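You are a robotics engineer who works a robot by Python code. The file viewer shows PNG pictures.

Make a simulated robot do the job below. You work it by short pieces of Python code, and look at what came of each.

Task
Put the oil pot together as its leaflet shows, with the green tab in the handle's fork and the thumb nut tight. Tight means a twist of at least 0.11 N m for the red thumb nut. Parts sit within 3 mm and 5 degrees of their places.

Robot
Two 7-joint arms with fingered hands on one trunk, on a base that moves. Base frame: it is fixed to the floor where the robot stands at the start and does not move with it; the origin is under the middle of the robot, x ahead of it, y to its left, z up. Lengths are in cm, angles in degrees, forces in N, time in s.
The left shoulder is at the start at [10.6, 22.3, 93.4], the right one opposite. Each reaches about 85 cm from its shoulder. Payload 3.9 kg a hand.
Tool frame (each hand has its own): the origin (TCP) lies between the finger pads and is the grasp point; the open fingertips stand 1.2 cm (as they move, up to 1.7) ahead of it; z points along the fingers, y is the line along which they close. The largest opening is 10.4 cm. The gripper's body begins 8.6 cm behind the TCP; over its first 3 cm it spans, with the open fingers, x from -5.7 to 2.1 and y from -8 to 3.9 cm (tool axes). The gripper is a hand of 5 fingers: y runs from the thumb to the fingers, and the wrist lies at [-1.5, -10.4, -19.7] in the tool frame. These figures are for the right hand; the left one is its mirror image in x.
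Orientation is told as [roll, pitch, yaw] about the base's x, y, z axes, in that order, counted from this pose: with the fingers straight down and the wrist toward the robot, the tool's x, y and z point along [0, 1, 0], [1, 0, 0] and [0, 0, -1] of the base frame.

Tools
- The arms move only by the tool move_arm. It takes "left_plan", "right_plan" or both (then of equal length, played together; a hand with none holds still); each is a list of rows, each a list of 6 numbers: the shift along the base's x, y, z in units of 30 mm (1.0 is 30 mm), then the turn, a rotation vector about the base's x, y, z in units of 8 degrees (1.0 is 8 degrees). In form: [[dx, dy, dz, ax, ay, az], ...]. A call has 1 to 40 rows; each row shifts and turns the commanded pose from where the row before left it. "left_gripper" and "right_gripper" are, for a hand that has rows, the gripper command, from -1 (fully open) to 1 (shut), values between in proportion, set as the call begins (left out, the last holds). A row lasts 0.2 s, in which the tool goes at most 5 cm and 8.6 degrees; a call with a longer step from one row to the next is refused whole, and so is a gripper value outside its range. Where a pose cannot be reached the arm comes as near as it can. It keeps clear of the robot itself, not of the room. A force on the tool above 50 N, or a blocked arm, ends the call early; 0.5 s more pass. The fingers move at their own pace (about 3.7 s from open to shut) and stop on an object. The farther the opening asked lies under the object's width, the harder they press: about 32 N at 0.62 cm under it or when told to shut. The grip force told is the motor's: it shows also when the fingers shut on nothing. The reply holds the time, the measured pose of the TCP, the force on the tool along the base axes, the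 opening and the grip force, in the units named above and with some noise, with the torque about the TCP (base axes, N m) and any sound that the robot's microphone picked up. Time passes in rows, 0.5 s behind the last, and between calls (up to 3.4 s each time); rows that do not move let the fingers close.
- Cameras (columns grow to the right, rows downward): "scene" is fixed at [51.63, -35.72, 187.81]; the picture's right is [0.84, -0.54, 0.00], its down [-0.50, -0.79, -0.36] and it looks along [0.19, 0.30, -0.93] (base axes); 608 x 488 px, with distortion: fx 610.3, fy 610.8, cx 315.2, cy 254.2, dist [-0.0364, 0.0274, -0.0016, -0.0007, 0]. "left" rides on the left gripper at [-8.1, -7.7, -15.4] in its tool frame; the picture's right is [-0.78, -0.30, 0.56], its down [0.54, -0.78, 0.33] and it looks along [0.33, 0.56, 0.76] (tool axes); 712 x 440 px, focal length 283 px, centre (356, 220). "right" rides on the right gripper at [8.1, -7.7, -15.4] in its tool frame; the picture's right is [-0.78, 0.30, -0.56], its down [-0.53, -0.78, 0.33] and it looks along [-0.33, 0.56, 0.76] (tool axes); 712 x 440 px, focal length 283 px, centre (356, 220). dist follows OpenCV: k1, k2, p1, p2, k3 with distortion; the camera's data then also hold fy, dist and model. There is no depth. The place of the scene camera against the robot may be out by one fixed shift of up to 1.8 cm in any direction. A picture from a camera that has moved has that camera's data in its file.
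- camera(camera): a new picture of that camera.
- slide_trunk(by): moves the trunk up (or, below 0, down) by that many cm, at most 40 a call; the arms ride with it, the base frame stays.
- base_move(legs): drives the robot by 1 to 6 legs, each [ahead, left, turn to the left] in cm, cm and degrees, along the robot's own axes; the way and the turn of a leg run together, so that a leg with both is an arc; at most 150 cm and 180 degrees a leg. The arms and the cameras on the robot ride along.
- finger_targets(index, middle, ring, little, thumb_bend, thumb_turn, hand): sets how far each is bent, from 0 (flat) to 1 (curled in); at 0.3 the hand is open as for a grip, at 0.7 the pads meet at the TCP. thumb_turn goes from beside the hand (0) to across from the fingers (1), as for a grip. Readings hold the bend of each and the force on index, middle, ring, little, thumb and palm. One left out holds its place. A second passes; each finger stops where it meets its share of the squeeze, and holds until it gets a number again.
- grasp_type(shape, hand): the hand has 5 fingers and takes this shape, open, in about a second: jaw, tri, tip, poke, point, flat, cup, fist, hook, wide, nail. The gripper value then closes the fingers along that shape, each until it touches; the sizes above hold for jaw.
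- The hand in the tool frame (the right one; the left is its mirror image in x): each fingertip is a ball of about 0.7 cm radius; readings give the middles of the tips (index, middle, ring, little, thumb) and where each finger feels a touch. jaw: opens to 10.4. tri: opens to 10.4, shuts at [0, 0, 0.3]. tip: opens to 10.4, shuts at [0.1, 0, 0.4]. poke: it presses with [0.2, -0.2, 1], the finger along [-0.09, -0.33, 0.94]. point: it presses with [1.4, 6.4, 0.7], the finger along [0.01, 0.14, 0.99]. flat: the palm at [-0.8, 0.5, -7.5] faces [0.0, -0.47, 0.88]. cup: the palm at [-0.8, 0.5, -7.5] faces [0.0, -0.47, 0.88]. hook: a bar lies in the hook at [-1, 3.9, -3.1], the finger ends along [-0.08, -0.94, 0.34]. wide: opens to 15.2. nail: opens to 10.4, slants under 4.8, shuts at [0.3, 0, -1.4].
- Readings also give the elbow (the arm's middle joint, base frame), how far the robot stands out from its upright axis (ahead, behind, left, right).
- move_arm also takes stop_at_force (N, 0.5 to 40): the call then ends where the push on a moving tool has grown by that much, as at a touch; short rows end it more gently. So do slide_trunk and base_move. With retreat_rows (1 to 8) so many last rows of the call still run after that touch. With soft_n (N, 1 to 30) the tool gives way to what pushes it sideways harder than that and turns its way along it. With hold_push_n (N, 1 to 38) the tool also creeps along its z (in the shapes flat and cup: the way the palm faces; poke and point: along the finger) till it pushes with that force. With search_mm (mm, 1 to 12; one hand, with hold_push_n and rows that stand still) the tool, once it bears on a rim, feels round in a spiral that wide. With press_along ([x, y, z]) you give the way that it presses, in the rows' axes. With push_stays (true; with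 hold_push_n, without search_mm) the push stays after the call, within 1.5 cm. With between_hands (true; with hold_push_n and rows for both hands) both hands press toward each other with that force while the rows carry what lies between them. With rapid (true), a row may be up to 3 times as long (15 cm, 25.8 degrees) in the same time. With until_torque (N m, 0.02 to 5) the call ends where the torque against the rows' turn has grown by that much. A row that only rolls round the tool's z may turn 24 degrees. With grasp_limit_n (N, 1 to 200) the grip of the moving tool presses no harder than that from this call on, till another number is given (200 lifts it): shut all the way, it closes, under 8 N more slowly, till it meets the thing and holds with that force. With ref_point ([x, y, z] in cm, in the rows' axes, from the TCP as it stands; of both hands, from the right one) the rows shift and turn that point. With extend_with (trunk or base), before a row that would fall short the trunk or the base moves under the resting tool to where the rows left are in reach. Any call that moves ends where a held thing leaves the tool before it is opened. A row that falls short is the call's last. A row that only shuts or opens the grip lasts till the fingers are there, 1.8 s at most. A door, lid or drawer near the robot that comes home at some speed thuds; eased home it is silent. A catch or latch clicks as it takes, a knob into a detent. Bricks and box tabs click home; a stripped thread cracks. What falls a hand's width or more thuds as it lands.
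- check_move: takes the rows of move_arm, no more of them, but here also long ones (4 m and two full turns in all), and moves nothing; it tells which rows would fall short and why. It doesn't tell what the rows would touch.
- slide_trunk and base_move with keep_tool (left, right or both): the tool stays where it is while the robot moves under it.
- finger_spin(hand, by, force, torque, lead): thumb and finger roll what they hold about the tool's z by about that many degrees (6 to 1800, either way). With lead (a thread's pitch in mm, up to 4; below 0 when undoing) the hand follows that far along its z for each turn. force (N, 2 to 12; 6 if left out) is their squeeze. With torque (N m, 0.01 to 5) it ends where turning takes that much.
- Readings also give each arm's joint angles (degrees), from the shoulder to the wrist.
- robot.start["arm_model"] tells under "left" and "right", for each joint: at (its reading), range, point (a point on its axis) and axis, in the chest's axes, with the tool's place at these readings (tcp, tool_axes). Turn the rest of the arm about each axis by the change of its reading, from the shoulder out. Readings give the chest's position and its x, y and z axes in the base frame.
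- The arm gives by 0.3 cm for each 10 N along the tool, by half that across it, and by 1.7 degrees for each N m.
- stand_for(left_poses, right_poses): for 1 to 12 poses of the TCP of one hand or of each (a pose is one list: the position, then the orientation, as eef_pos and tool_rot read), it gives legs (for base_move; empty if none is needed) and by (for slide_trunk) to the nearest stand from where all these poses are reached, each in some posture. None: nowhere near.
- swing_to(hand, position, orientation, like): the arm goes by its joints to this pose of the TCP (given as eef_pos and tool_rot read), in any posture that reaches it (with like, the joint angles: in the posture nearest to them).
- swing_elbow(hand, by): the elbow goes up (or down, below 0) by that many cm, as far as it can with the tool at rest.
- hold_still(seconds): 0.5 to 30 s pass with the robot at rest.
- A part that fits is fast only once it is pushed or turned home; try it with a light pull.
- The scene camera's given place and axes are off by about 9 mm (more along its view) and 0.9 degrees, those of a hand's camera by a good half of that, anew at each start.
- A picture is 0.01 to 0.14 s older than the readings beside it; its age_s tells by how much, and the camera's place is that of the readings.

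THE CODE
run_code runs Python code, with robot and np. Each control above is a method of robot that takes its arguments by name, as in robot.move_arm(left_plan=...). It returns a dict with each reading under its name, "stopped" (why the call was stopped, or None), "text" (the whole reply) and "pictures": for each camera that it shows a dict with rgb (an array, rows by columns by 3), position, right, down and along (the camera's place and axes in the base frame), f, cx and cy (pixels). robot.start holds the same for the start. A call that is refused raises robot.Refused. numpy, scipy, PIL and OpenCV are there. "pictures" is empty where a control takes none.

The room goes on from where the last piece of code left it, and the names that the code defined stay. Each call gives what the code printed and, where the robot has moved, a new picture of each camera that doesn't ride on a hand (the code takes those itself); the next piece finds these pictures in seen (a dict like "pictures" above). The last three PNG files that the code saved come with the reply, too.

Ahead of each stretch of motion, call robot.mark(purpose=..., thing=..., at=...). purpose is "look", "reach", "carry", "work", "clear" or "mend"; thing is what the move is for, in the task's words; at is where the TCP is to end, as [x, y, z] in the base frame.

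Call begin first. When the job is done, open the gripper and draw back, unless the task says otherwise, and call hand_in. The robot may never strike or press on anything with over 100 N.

Request:
begin()

```text
The code runs in /workdir/runs/start0.
time: 0.0
left_eef_pos: [49.65, 18.32, 118.09]
left_tool_rot: [0.0, 0.1, 0.1]
left_contact_force: [0.0, 0.3, 0.2]
left_torque: [-0.01, -0.04, -0.02]
left_finger_gap: 10.36
left_gripper_force: 0.0
left_shape: jaw
left_bend: [0.3, 0.3, 0.3, 0.3, 0.3, 0.97]
left_finger forces: [0.0, 0.1, 0.0, 0.0, 0.1, 0.1]
left_fingertips: [[-0.64, 5.8, 0.3], [1.06, 5.89, 0.39], [2.8, 6.04, 0.01], [4.29, 5.75, -1.87], [-0.04, -5.94, 0.2]]
left_joint angles: [156.6, 31.1, -71.1, 73.6, 91.6, -115.3, 44.4]
left_elbow: [29.99, 37.7, 114.88]
right_eef_pos: [38.94, -28.63, 110.98]
right_tool_rot: [0.0, 0.1, 0.0]
right_contact_force: [0.1, 0.2, 0.1]
right_torque: [0.01, 0.01, -0.02]
right_finger_gap: 10.37
right_gripper_force: 0.0
right_shape: jaw
right_bend: [0.3, 0.3, 0.3, 0.3, 0.3, 0.97]
right_finger forces: [0.0, 0.1, 0.0, 0.0, 0.1, 0.0]
right_fingertips: [[0.59, 5.85, 0.31], [-1.06, 5.91, 0.41], [-2.76, 6.0, 0.01], [-4.27, 5.7, -1.89], [-0.01, -5.82, 0.16]]
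right_joint angles: [163.7, 59.1, -75.8, 103.7, -73.5, 115.3, -130.5]
right_elbow: [20.91, -49.56, 108.54]
trunk travel left (down, up): [-7.8, 31.3]
robot x, y, heading: [0.0, 0.09, -0.1]
stands out: [57.3, 45.1, 45.2, 56.7]
chest position: [7.01, -0.09, 94.62]
chest axes: [[0.94, 0.0002, -0.3412], [0.0, 1.0, 0.0006], [0.3412, -0.0006, 0.94]]
at 0 s; pictures: scene
```

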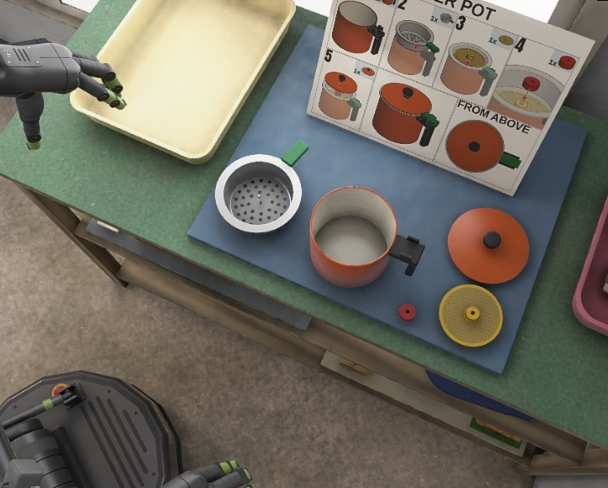

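```python
from PIL import Image
import json
print(robot.start.keys())
print(robot.start['arm_model'])
P={}
for c in ['scene','left','right']:
    r=robot.camera(camera=c)
    p=r['pictures'][c]; P[c]=p
    print(c,{k:v for k,v in p.items() if k!='rgb'})
    im=Image.fromarray(p['rgb'])
    im.resize((im.width*2,im.height*2),Image.LANCZOS).save(f'{c}.png')
```

```text
dict_keys(['stopped', 'text', 'time', 'left_eef_pos', 'left_tool_rot', 'left_contact_force', 'left_torque', 'left_finger_gap', 'left_gripper_force', 'left_shape', 'left_bend', 'left_finger forces', 'left_fingertips', 'left_joint angles', 'left_elbow', 'right_eef_pos', 'right_tool_rot', 'right_contact_force', 'right_torque', 'right_finger_gap', 'right_gripper_force', 'right_shape', 'right_bend', 'right_finger forces', 'right_fingertips', 'right_joint angles', 'right_elbow', 'trunk travel left (down, up)', 'robot x, y, heading', 'stands out', 'chest position', 'chest axes', 'pictures', 'arm_model'])
{'left': {'at': [156.59, 31.09, -71.06, 73.62, 91.6, -115.28, 44.38], 'range': [[-66.0, 170.0], [-23.0, 147.0], [-147.0, 147.0], [2.0, 144.0], [-164.0, 164.0], [-115.0, 115.0], [-172.0, 172.0]], 'point': [[3.78, 15.41, 0.0], [3.78, 22.36, 0.0], [7.11, 27.44, 7.72], [14.66, 37.67, 26.91], [15.31, 33.01, 35.6], [15.2, 20.04, 51.55], [19.81, 20.03, 48.56]], 'axis': [[-0.0002, -1.0, 0.0006], [-0.9186, 0.0004, 0.3952], [-0.3386, -0.5167, -0.7864], [0.935, -0.2783, -0.2197], [0.0056, 0.6311, -0.7757], [-0.3805, -0.716, -0.5853], [-0.8386, 0.0004, 0.5447]], 'slides': [False, False, False, False, False, False, False], 'tcp': [31.76, 18.52, 36.59], 'tool_axes': [[-0.0007, 1.0, -0.0017], [0.9397, 0.0012, 0.3419], [0.3419, -0.0014, -0.9397]]}, 'right': {'at': [163.72, 59.05, -75.78, 103.71, -73.46, 115.28, -130.51], 'range':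 [[-66.0, 170.0], [-23.0, 147.0], [-147.0, 147.0], [2.0, 144.0], [-164.0, 164.0], [-115.0, 115.0], [-172.0, 172.0]], 'point': [[3.77, -15.29, 0.02], [3.77, -22.25, 0.02], [5.17, -30.67, 4.88], [8.44, -49.33, 17.96], [8.34, -44.11, 26.34], [7.55, -29.96, 41.24], [12.17, -29.96, 38.25]], 'axis': [[-0.0002, -1.0, 0.0006], [0.9605, -0.0004, -0.2781], [0.1428, -0.8574, 0.4945], [-0.9897, -0.1261, 0.0673], [-0.0384, 0.688, 0.7247], [-0.4138, 0.6492, -0.6382], [0.8389, -0.0005, -0.5443]], 'slides': [False, False, False, False, False, False, False], 'tcp': [24.12, -28.47, 26.28], 'tool_axes': [[0.0002, 1.0, -0.0006], [0.9396, 0.0001, 0.3424], [0.3424, -0.0006, -0.9396]]}}
scene {'position': array([ 51.63, -35.72, 187.81]), 'right': array([ 0.8421, -0.5393,  0.    ]), 'down': array([-0.5039, -0.7868, -0.3564]), 'along': array([ 0.1922,  0.3001, -0.9343]), 'f': 610.3, 'cx': 315.2, 'cy': 254.2, 'fy': 610.8, 'dist': array([-0.0364,  0.0274, -0.0016, -0.0007,  0.    ]), 'model': 'radial', 'age_s': 0.079}
left {'position': array([ 42.07,  10.  , 133.37]), 'right': array([-0.2957, -0.7774, -0.5551]), 'down': array([-0.7785,  0.5329, -0.3317]), 'along': array([ 0.5538,  0.334 , -0.7628]), 'f': 283.3, 'cx': 356.0, 'cy': 220.0, 'age_s': 0.092}
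right {'position': array([ 31.41, -20.4 , 126.3 ]), 'right': array([ 0.2961, -0.7767,  0.5559]), 'down': array([-0.7765, -0.5347, -0.3333]), 'along': array([ 0.5562, -0.333 , -0.7615]), 'f': 283.3, 'cx': 356.0, 'cy': 220.0, 'age_s': 0.097}
at 0 s; pictures: scene.png, left.png, right.png
```

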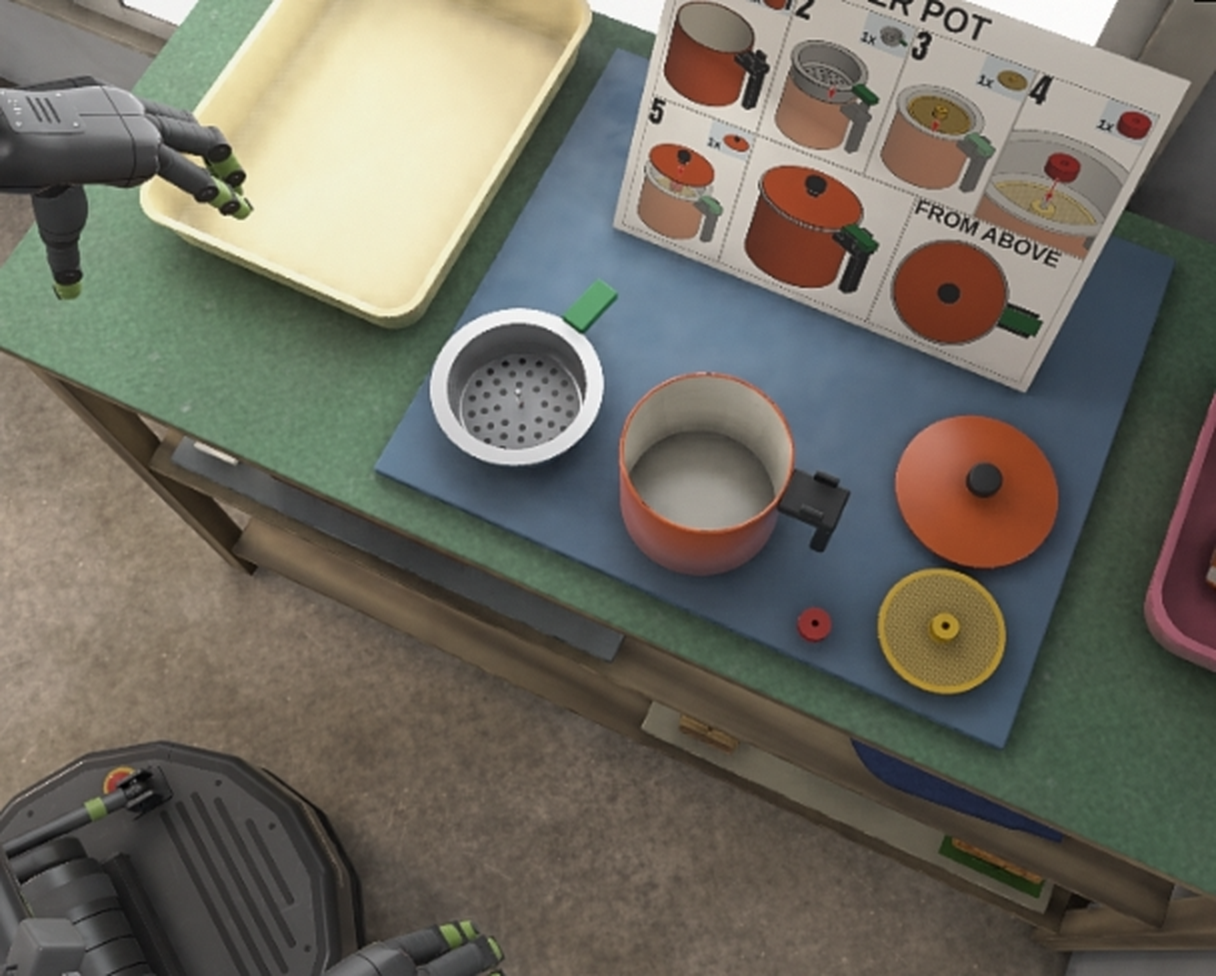

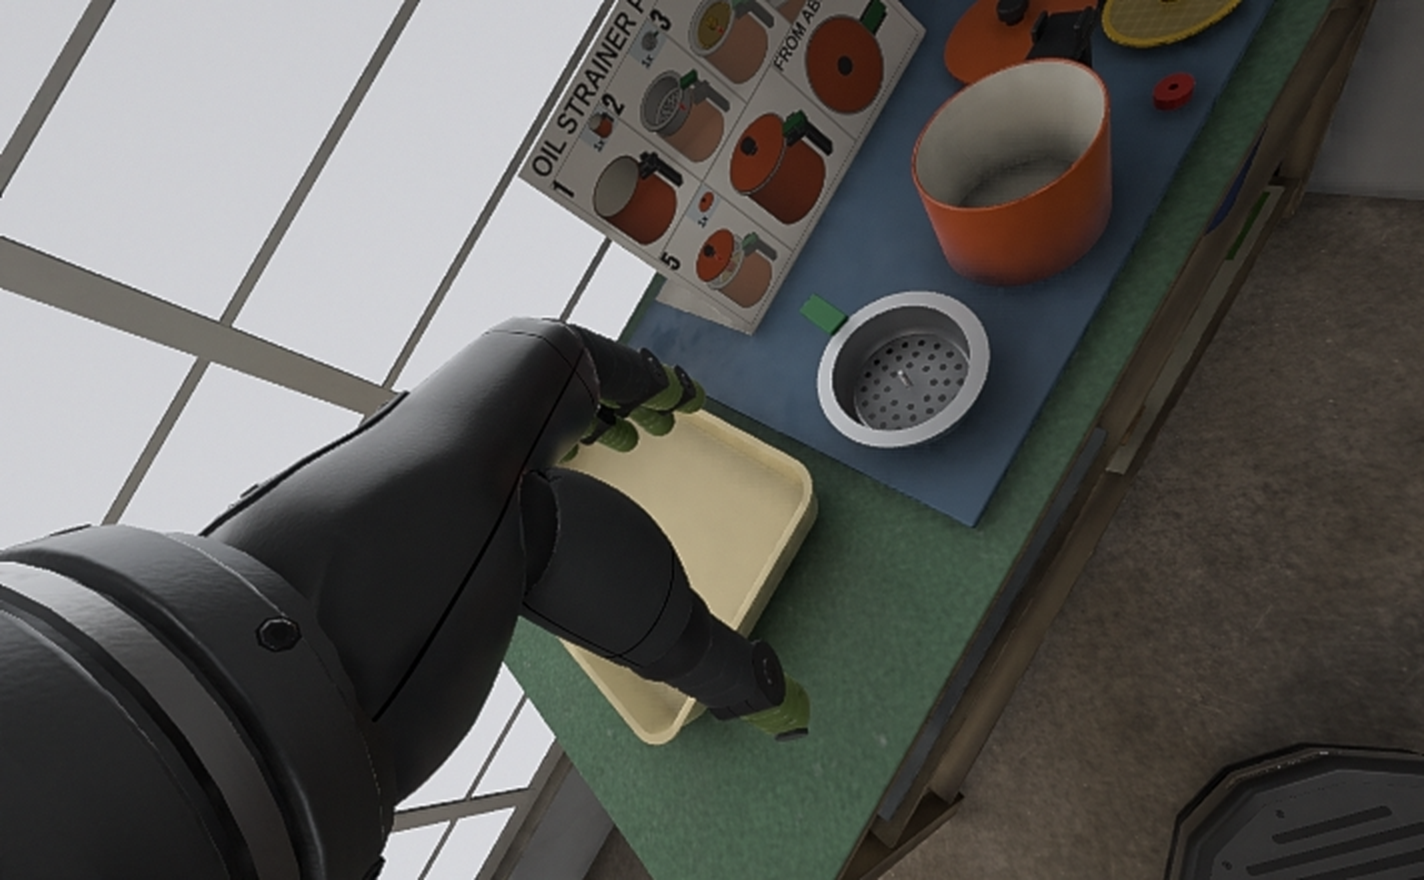

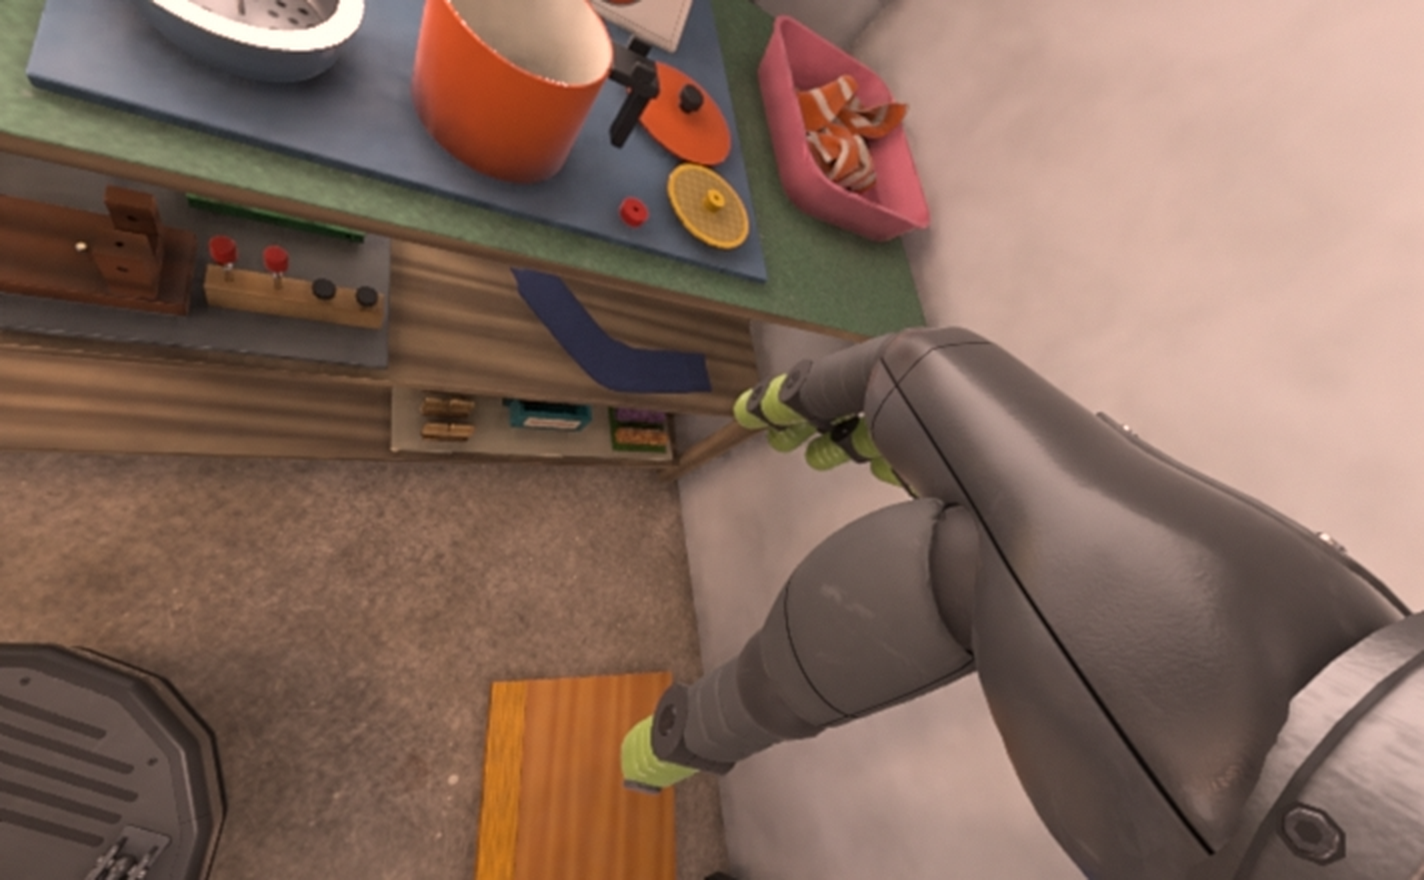

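```python
import cv2
def grab(c,n=6):
    ims=[];p=None
    for i in range(n):
        p=robot.camera(camera=c)['pictures'][c]; ims.append(p['rgb'].astype(float))
    p=dict(p); p['rgb']=np.clip(np.mean(ims,0),0,255).astype(np.uint8)
    return p
def crop(p,box,s,name,grid=True,gain=1.0,pts=None):
    x0,y0,x1,y1=box
    a=np.clip(p['rgb'].astype(float)*gain,0,255).astype(np.uint8)
    im=Image.fromarray(a).crop(box).resize(((x1-x0)*s,(y1-y0)*s),Image.BICUBIC)
    a=np.array(im)
    if grid:
        st=10 if (x1-x0)<=200 else 20
        for x in range((x0//st+1)*st,x1,st):
            X=int((x-x0+0.5)*s); cv2.line(a,(X,0),(X,8),(255,255,0),1); cv2.putText(a,str(x),(X-12,20),0,0.35,(255,255,0),1)
        for y in range((y0//st+1)*st,y1,st):
            Y=int((y-y0+0.5)*s); cv2.line(a,(0,Y),(8,Y),(255,255,0),1); cv2.putText(a,str(y),(10,Y+4),0,0.35,(255,255,0),1)
    if pts is not None:
        for q in pts:
            cv2.circle(a,(int(round((q[0]-x0+0.5)*s)),int(round((q[1]-y0+0.5)*s))),1,(0,255,255),-1)
    Image.fromarray(a).save(name)
P0={c:grab(c) for c in ['scene','left','right']}
crop(P0['scene'],(295,0,605,200),5,'a.png',grid=False)
crop(P0['left'],(250,0,480,180),6,'b.png',grid=False,gain=1.7)
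crop(P0['scene'],(200,120,545,360),4,'c.png')
```

```text
at 0 s; pictures: a.png, b.png, c.png
```

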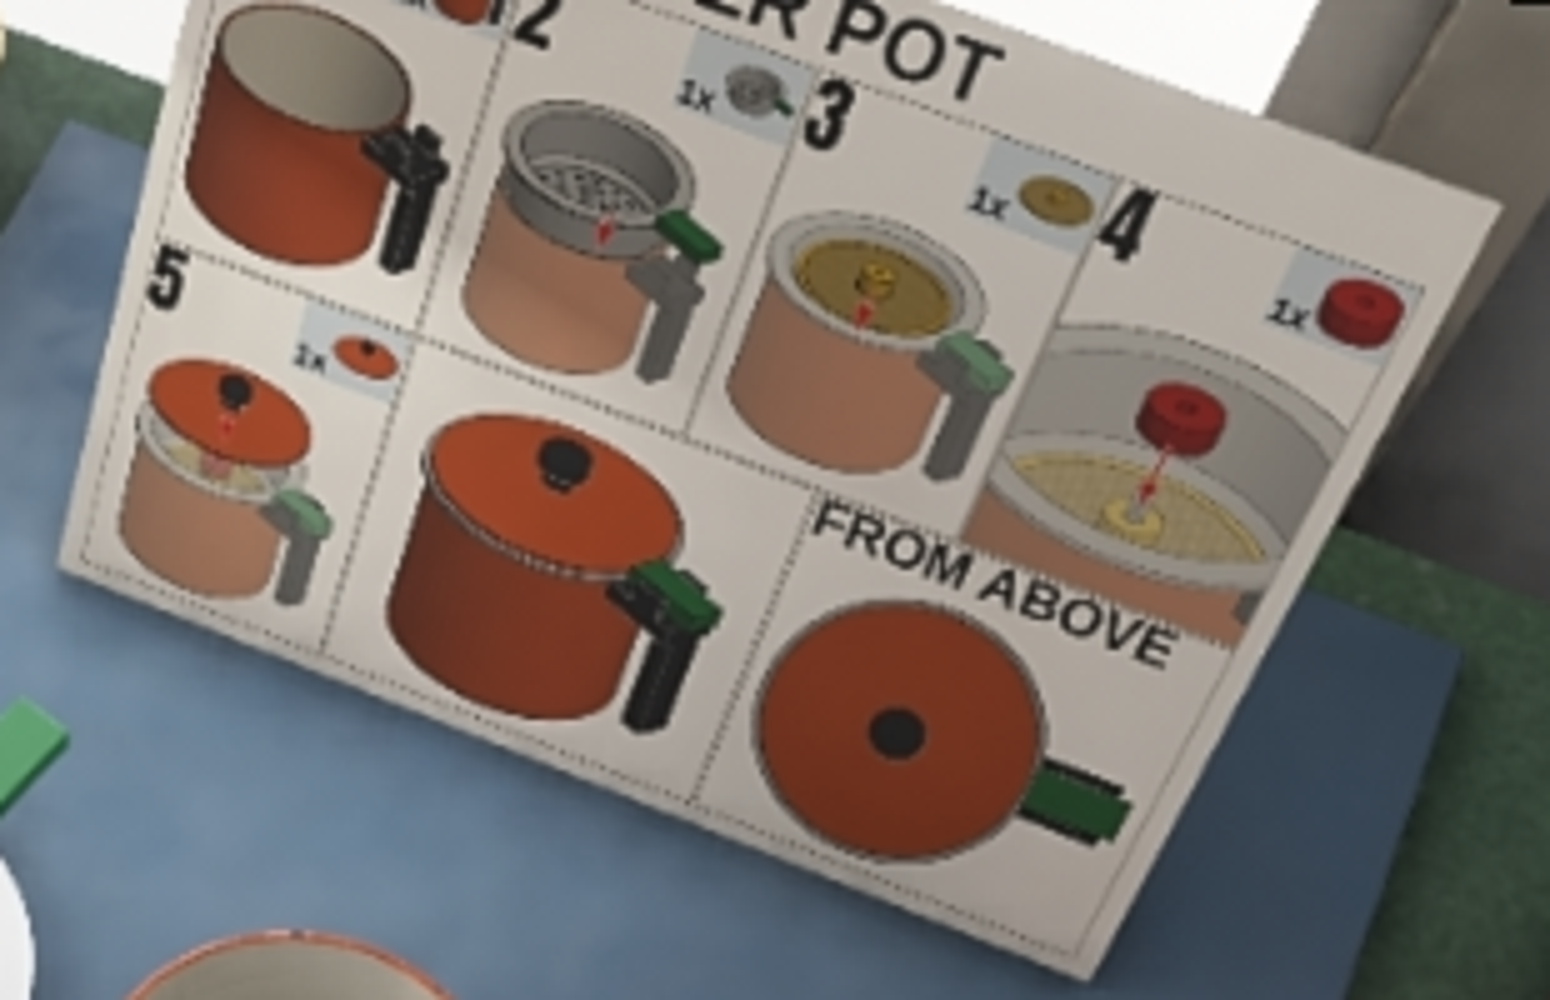

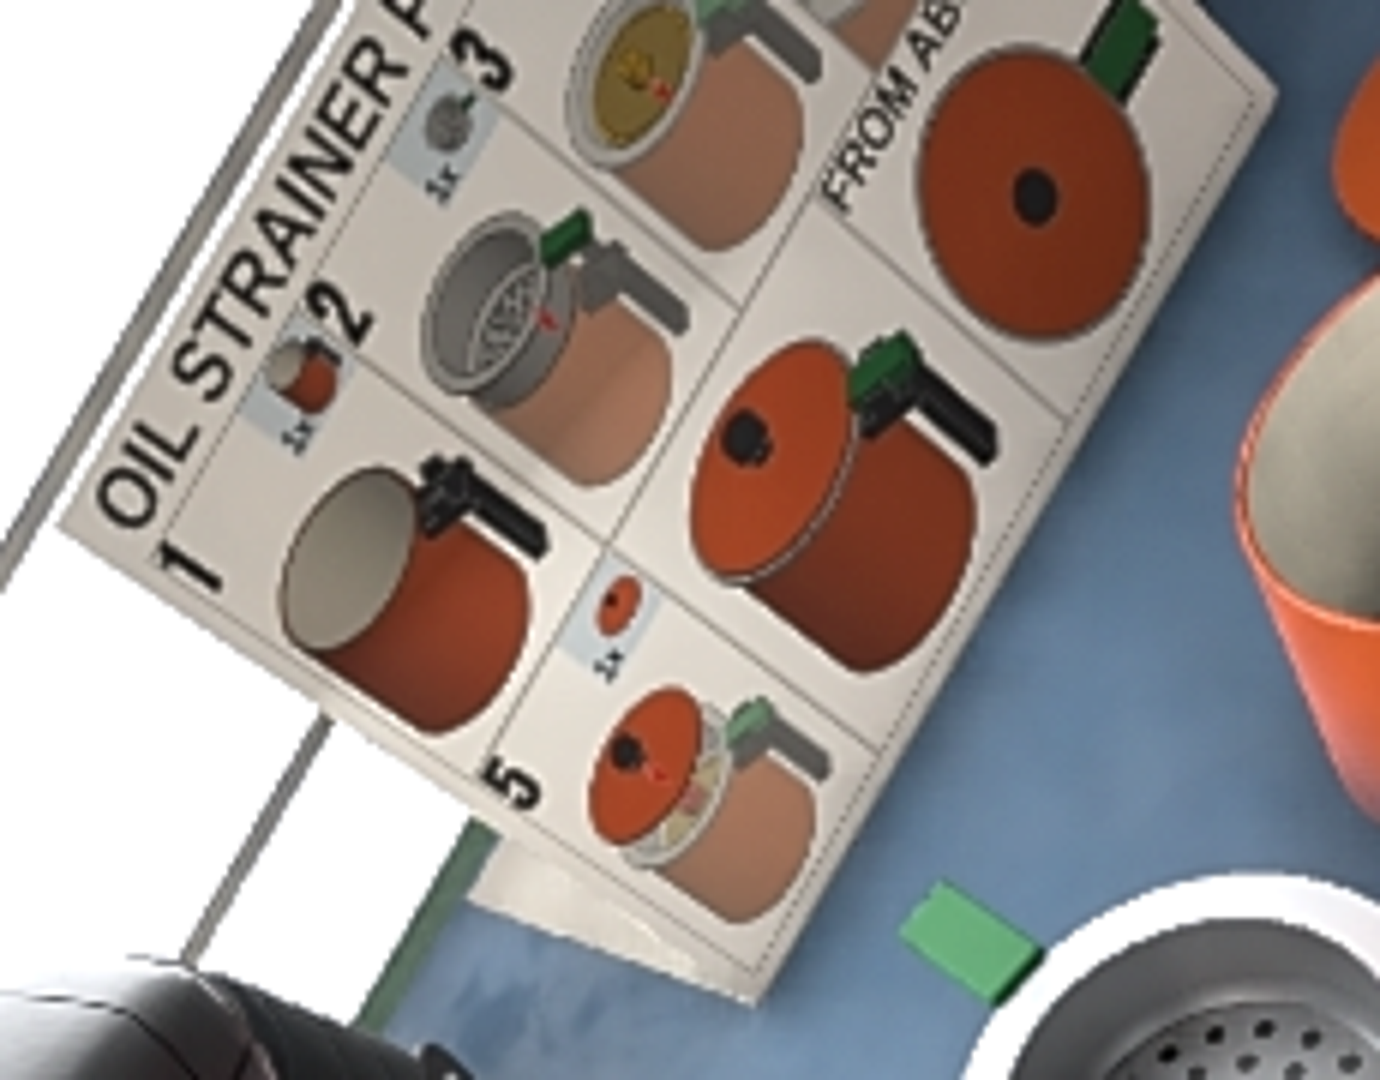

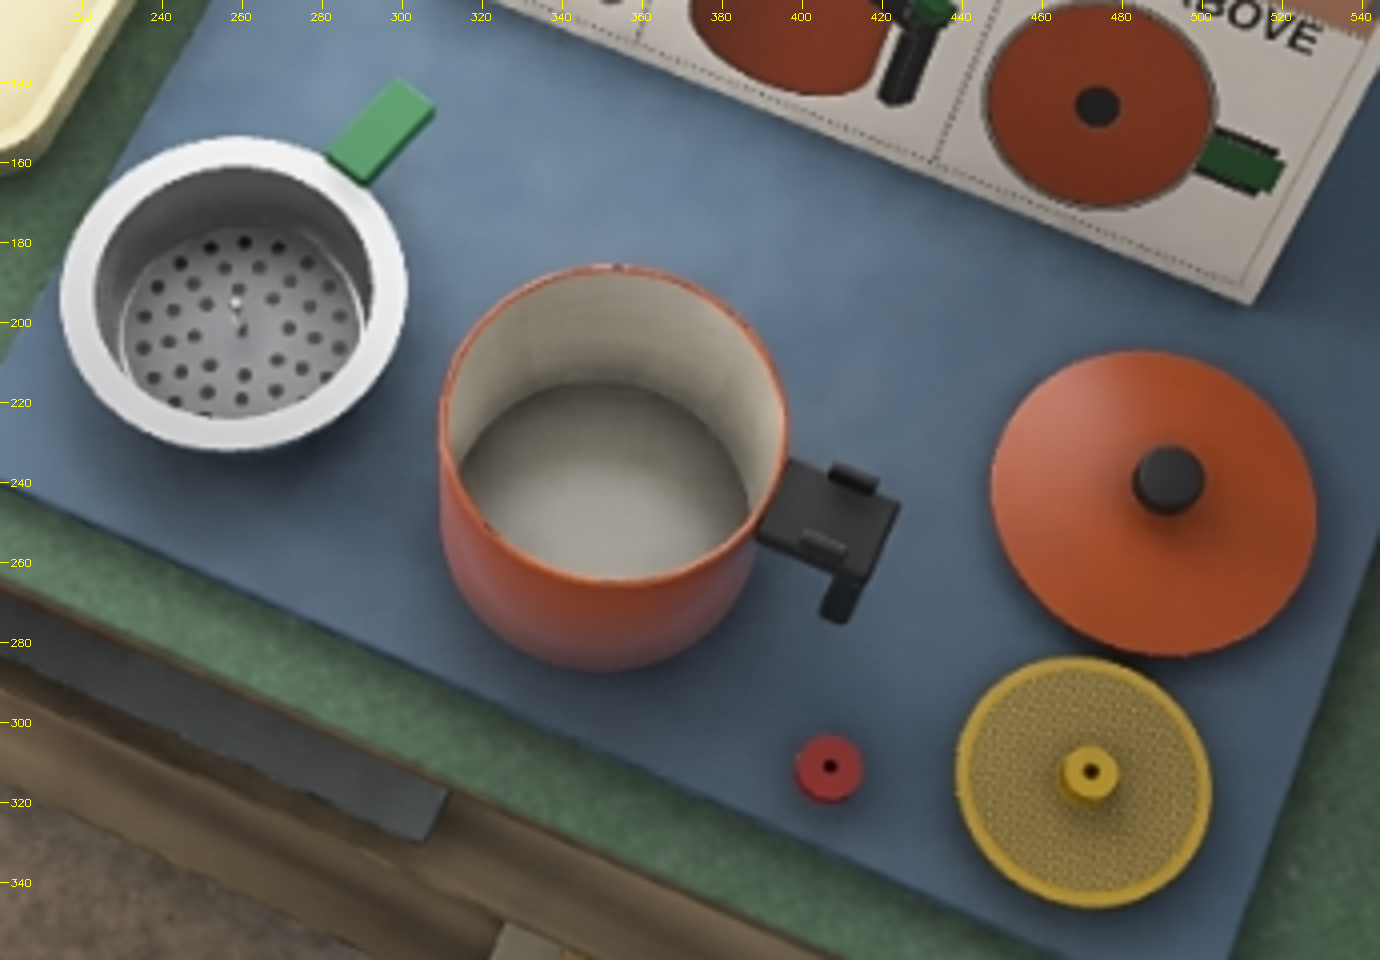

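```python
crop(P0['left'],(390,0,640,280),5,'a.png',gain=1.6)
crop(P0['right'],(190,0,400,150),7,'b.png')
crop(P0['right'],(0,0,210,100),6,'c.png')
```

```text
at 0 s; pictures: a.png, b.png, c.png
```

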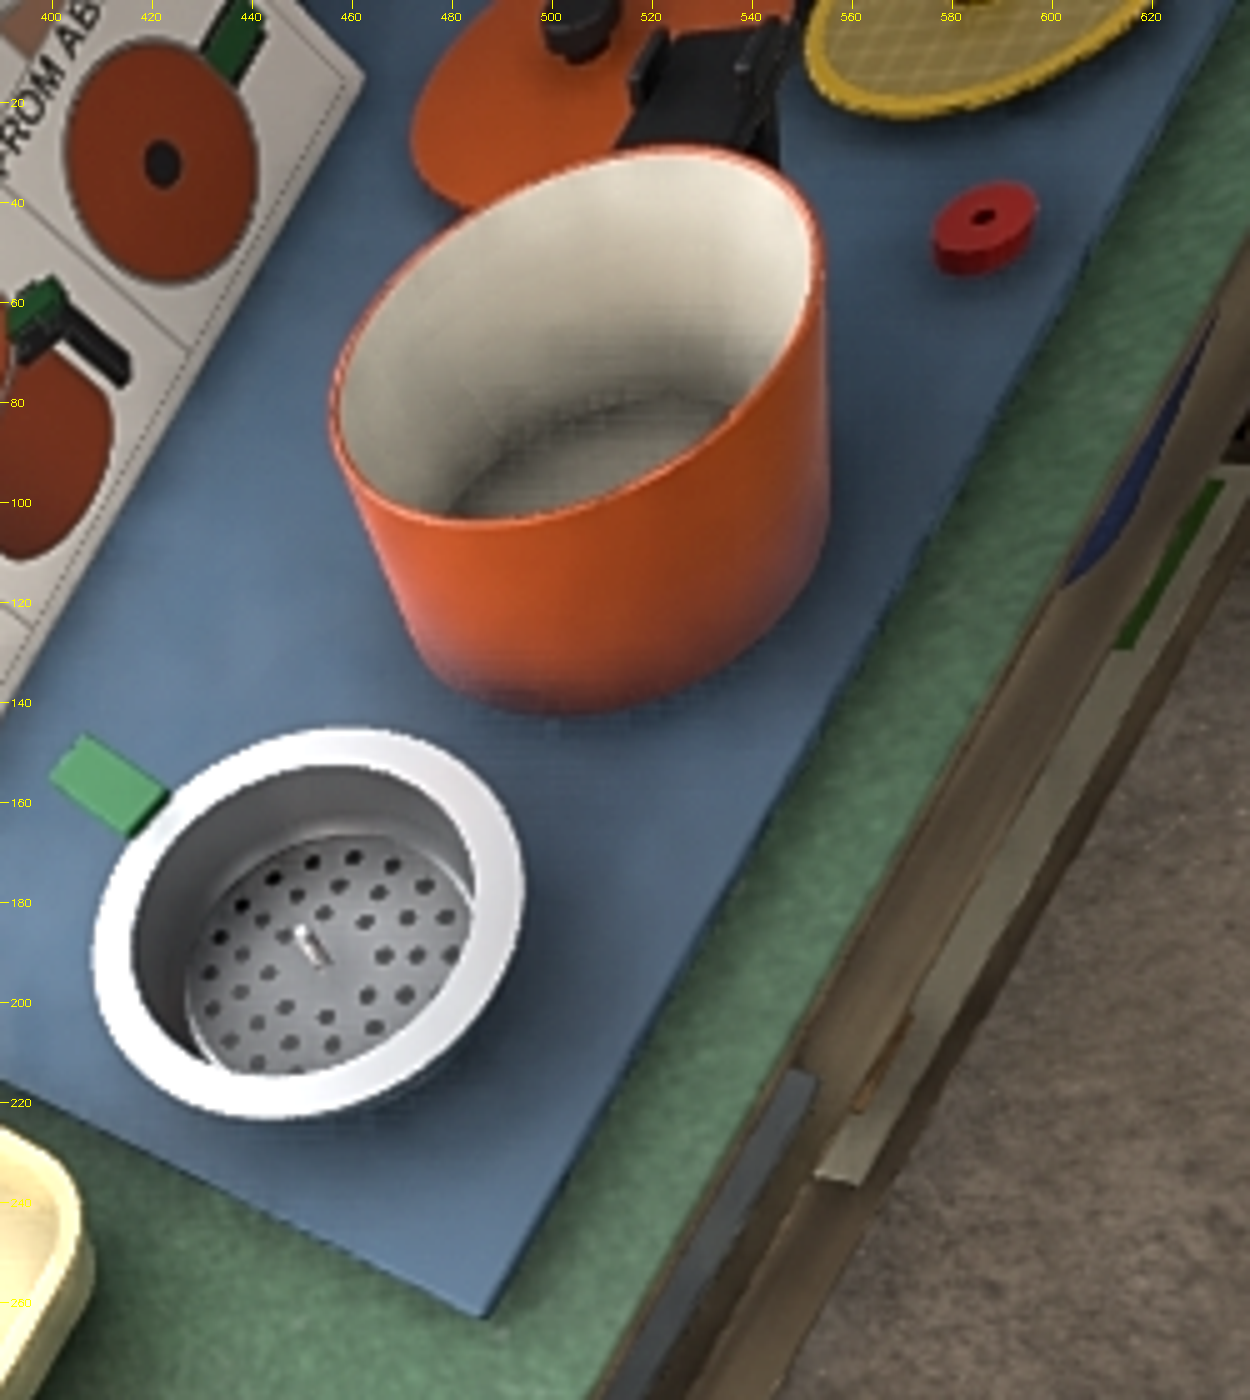

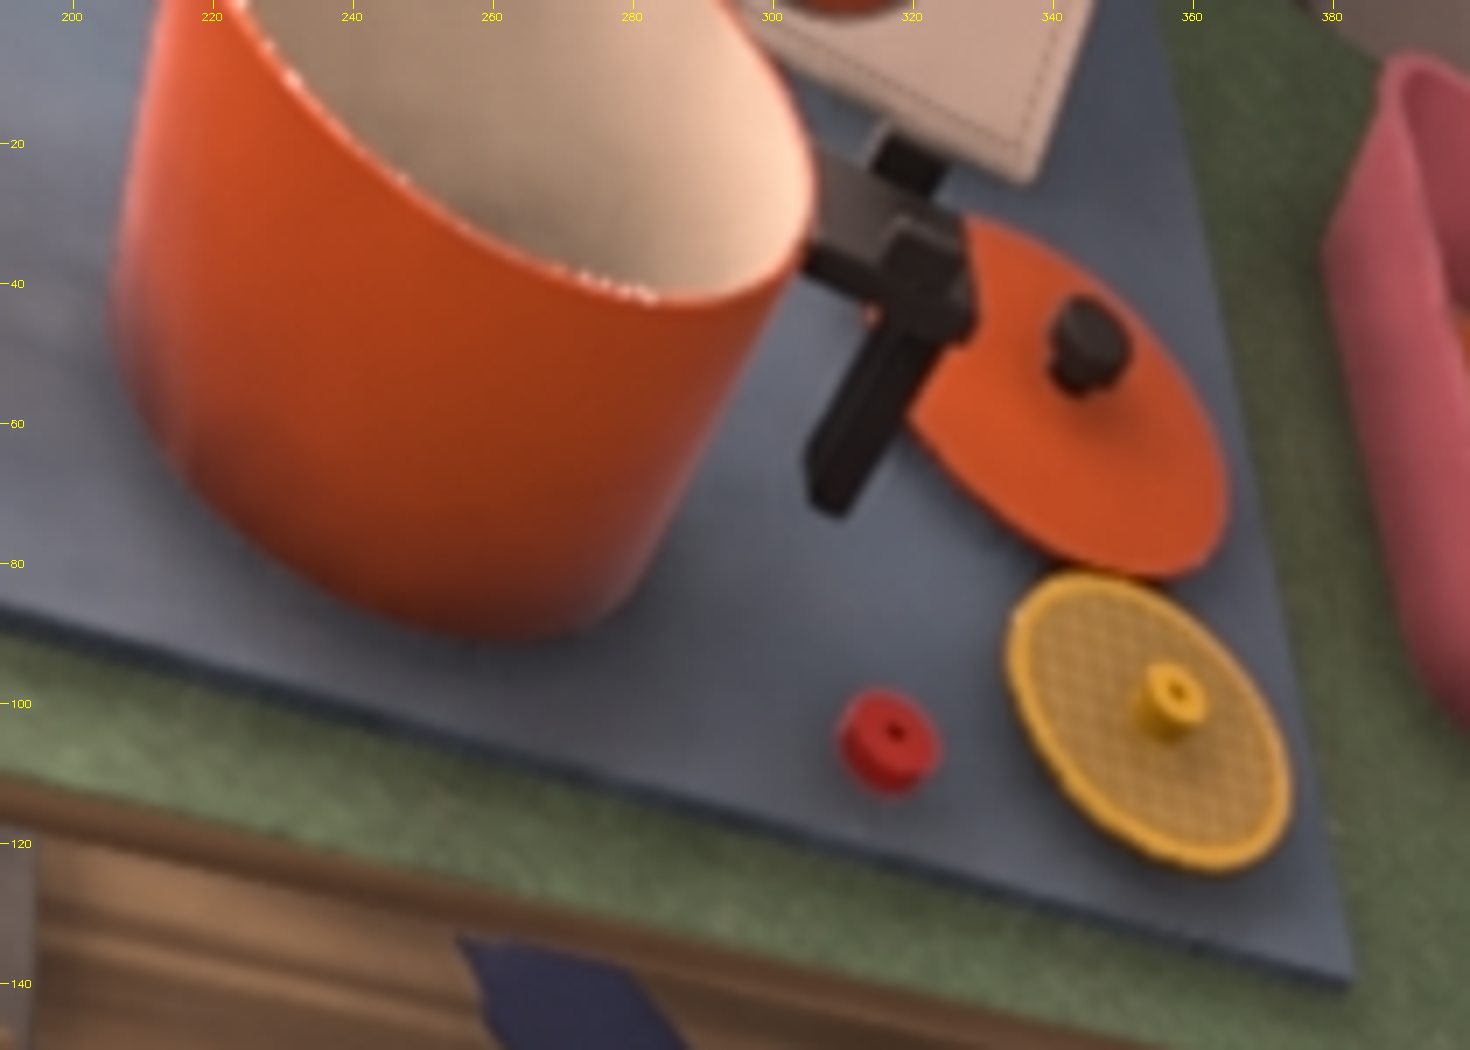

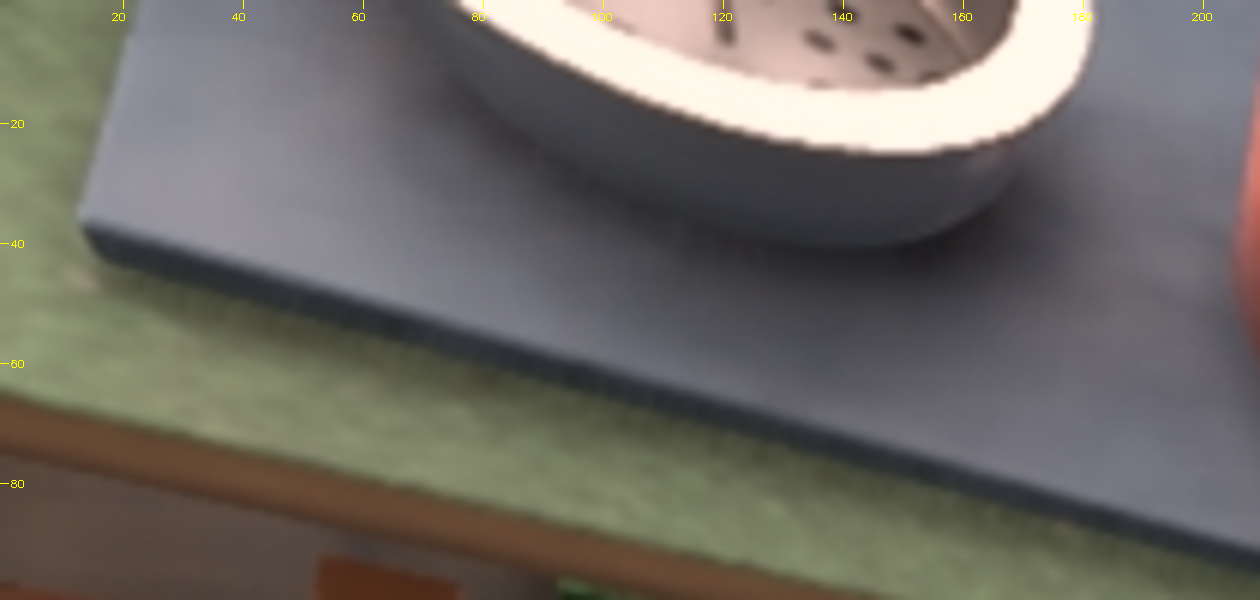

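```python
from scipy.spatial.transform import Rotation as Rot
from scipy.optimize import least_squares
np.set_printoptions(precision=2,suppress=True,linewidth=150)
def camR(p): 
    M=np.array([p['right'],p['down'],p['along']],float); U,S,V=np.linalg.svd(M); return U@V
def proj(p,X):
    X=np.atleast_2d(X); c=(X-p['position'])@camR(p).T
    x=c[:,0]/c[:,2]; y=c[:,1]/c[:,2]
    if 'dist' in p:
        k1,k2,p1,p2,k3=p['dist']; r2=x*x+y*y; k=1+k1*r2+k2*r2*r2+k3*r2**3
        x,y=x*k+2*p1*x*y+p2*(r2+2*x*x), y*k+p1*(r2+2*y*y)+2*p2*x*y
    return np.stack([p['f']*x+p['cx'],p.get('fy',p['f'])*y+p['cy']],1)
def ray(p,uv):
    uv=np.atleast_2d(np.array(uv,float))
    K=np.array([[p['f'],0,p['cx']],[0,p.get('fy',p['f']),p['cy']],[0,0,1]])
    n=cv2.undistortPoints(uv.reshape(-1,1,2),K,np.array(p.get('dist',np.zeros(5)),float)).reshape(-1,2)
    d=np.c_[n,np.ones(len(n))]@camR(p); return d/np.linalg.norm(d,axis=1,keepdims=True)
def onz(p,uv,z):
    d=ray(p,uv); t=(z-p['position'][2])/d[:,2]; return np.squeeze(p['position']+d*t[:,None])
def tri(obs):
    A=np.zeros((3,3));b=np.zeros(3)
    for p,uv in obs:
        d=ray(p,uv)[0]; M=np.eye(3)-np.outer(d,d); A+=M; b+=M@p['position']
    X=np.linalg.solve(A,b); return X,[np.round(proj(p,X)[0]-uv,1) for p,uv in obs]
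F={'nut':dict(scene=(407,311),left=(586.3,42.7),right=(317.5,104.1)),
'hub':dict(scene=(472.25,312.25),right=(357.6,98.2)),
'knob':dict(scene=(492.0,238.8),right=(345.8,47.2)),
'studtop':dict(scene=(258.5,195.25),left=(449.7,185.7)),
'studbase':dict(scene=(260.5,202.8),left=(454.1,192.3)),
'tabA':dict(scene=(299.25,139.0),left=(399.7,154.5)),
'tabB':dict(scene=(308.5,146.5),left=(406.3,146.5)),
'tabC':dict(scene=(281.5,158.0),left=(415.1,166.3)),
'tabD':dict(scene=(291,164.5),left=(422.7,157.7)),
'leafBR':dict(scene=(512.5,195.5),left=(462.5,14.7),right=(336.8,25.8)),
'matFL':dict(scene=(187.5,234.5),left=(486.3,262.9),right=(12.8,36.2)),
'matFR':dict(scene=(501.5,372),right=(382.6,139.5)),
'leafBL':dict(scene=(306.2,113),left=(375.3,167)),
}
for k,v in F.items():
    print(k,*tri([(P0[c],uv) for c,uv in v.items()]))
crop(P0['scene'],(170,125,320,255),8,'a.png')
crop(P0['scene'],(380,195,540,385),7,'b.png',gain=1.4)
crop(P0['scene'],(0,20,140,160),7,'c.png',gain=1.2)
```

```text
nut [ 80.6  -20.53  84.94] [array([1.1, 1.2]), array([ 0.8, -0.6]), array([-1.6, -1.2])]
hub [ 89.39 -27.06  86.42] [array([0.7, 1.8]), array([-0.8, -1.3])]
knob [100.35 -18.5   87.33] [array([1.3, 2.5]), array([-1.3, -1.9])]
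studtop [69.25 10.79 89.06] [array([-0.4,  1.6]), array([-1.7, -0.5])]
studbase [69.38 10.79 85.97] [array([-0.3,  1.2]), array([-1.2, -0.4])]
tabA [80.97 15.56 90.47] [array([-0.1,  3.7]), array([-3.4, -0.6])]
tabB [81.73 13.6  90.21] [array([-0.1,  2.9]), array([-2.6, -0.4])]
tabC [76.23 14.11 90.44] [array([-0.3,  2.9]), array([-2.8, -0.6])]
tabD [77.01 12.14 90.25] [array([-0.3,  3. ]), array([-2.8, -0.6])]
leafBR [110.67 -13.34  83.94] [array([1.4, 3.9]), array([-1., -1.]), array([-2.1, -1.9])]
matFL [55.45 12.7  84.76] [array([2.6, 1.6]), array([0.3, 1.7]), array([-4.3, -4. ])]
matFR [ 88.34 -37.97  82.98] [array([0.5, 2.2]), array([-0.8, -1.4])]
leafBL [86.78 22.38 85.49] [array([0.2, 3.8]), array([-3.1, -0.4])]
at 0 s; pictures: a.png, b.png, c.png
```

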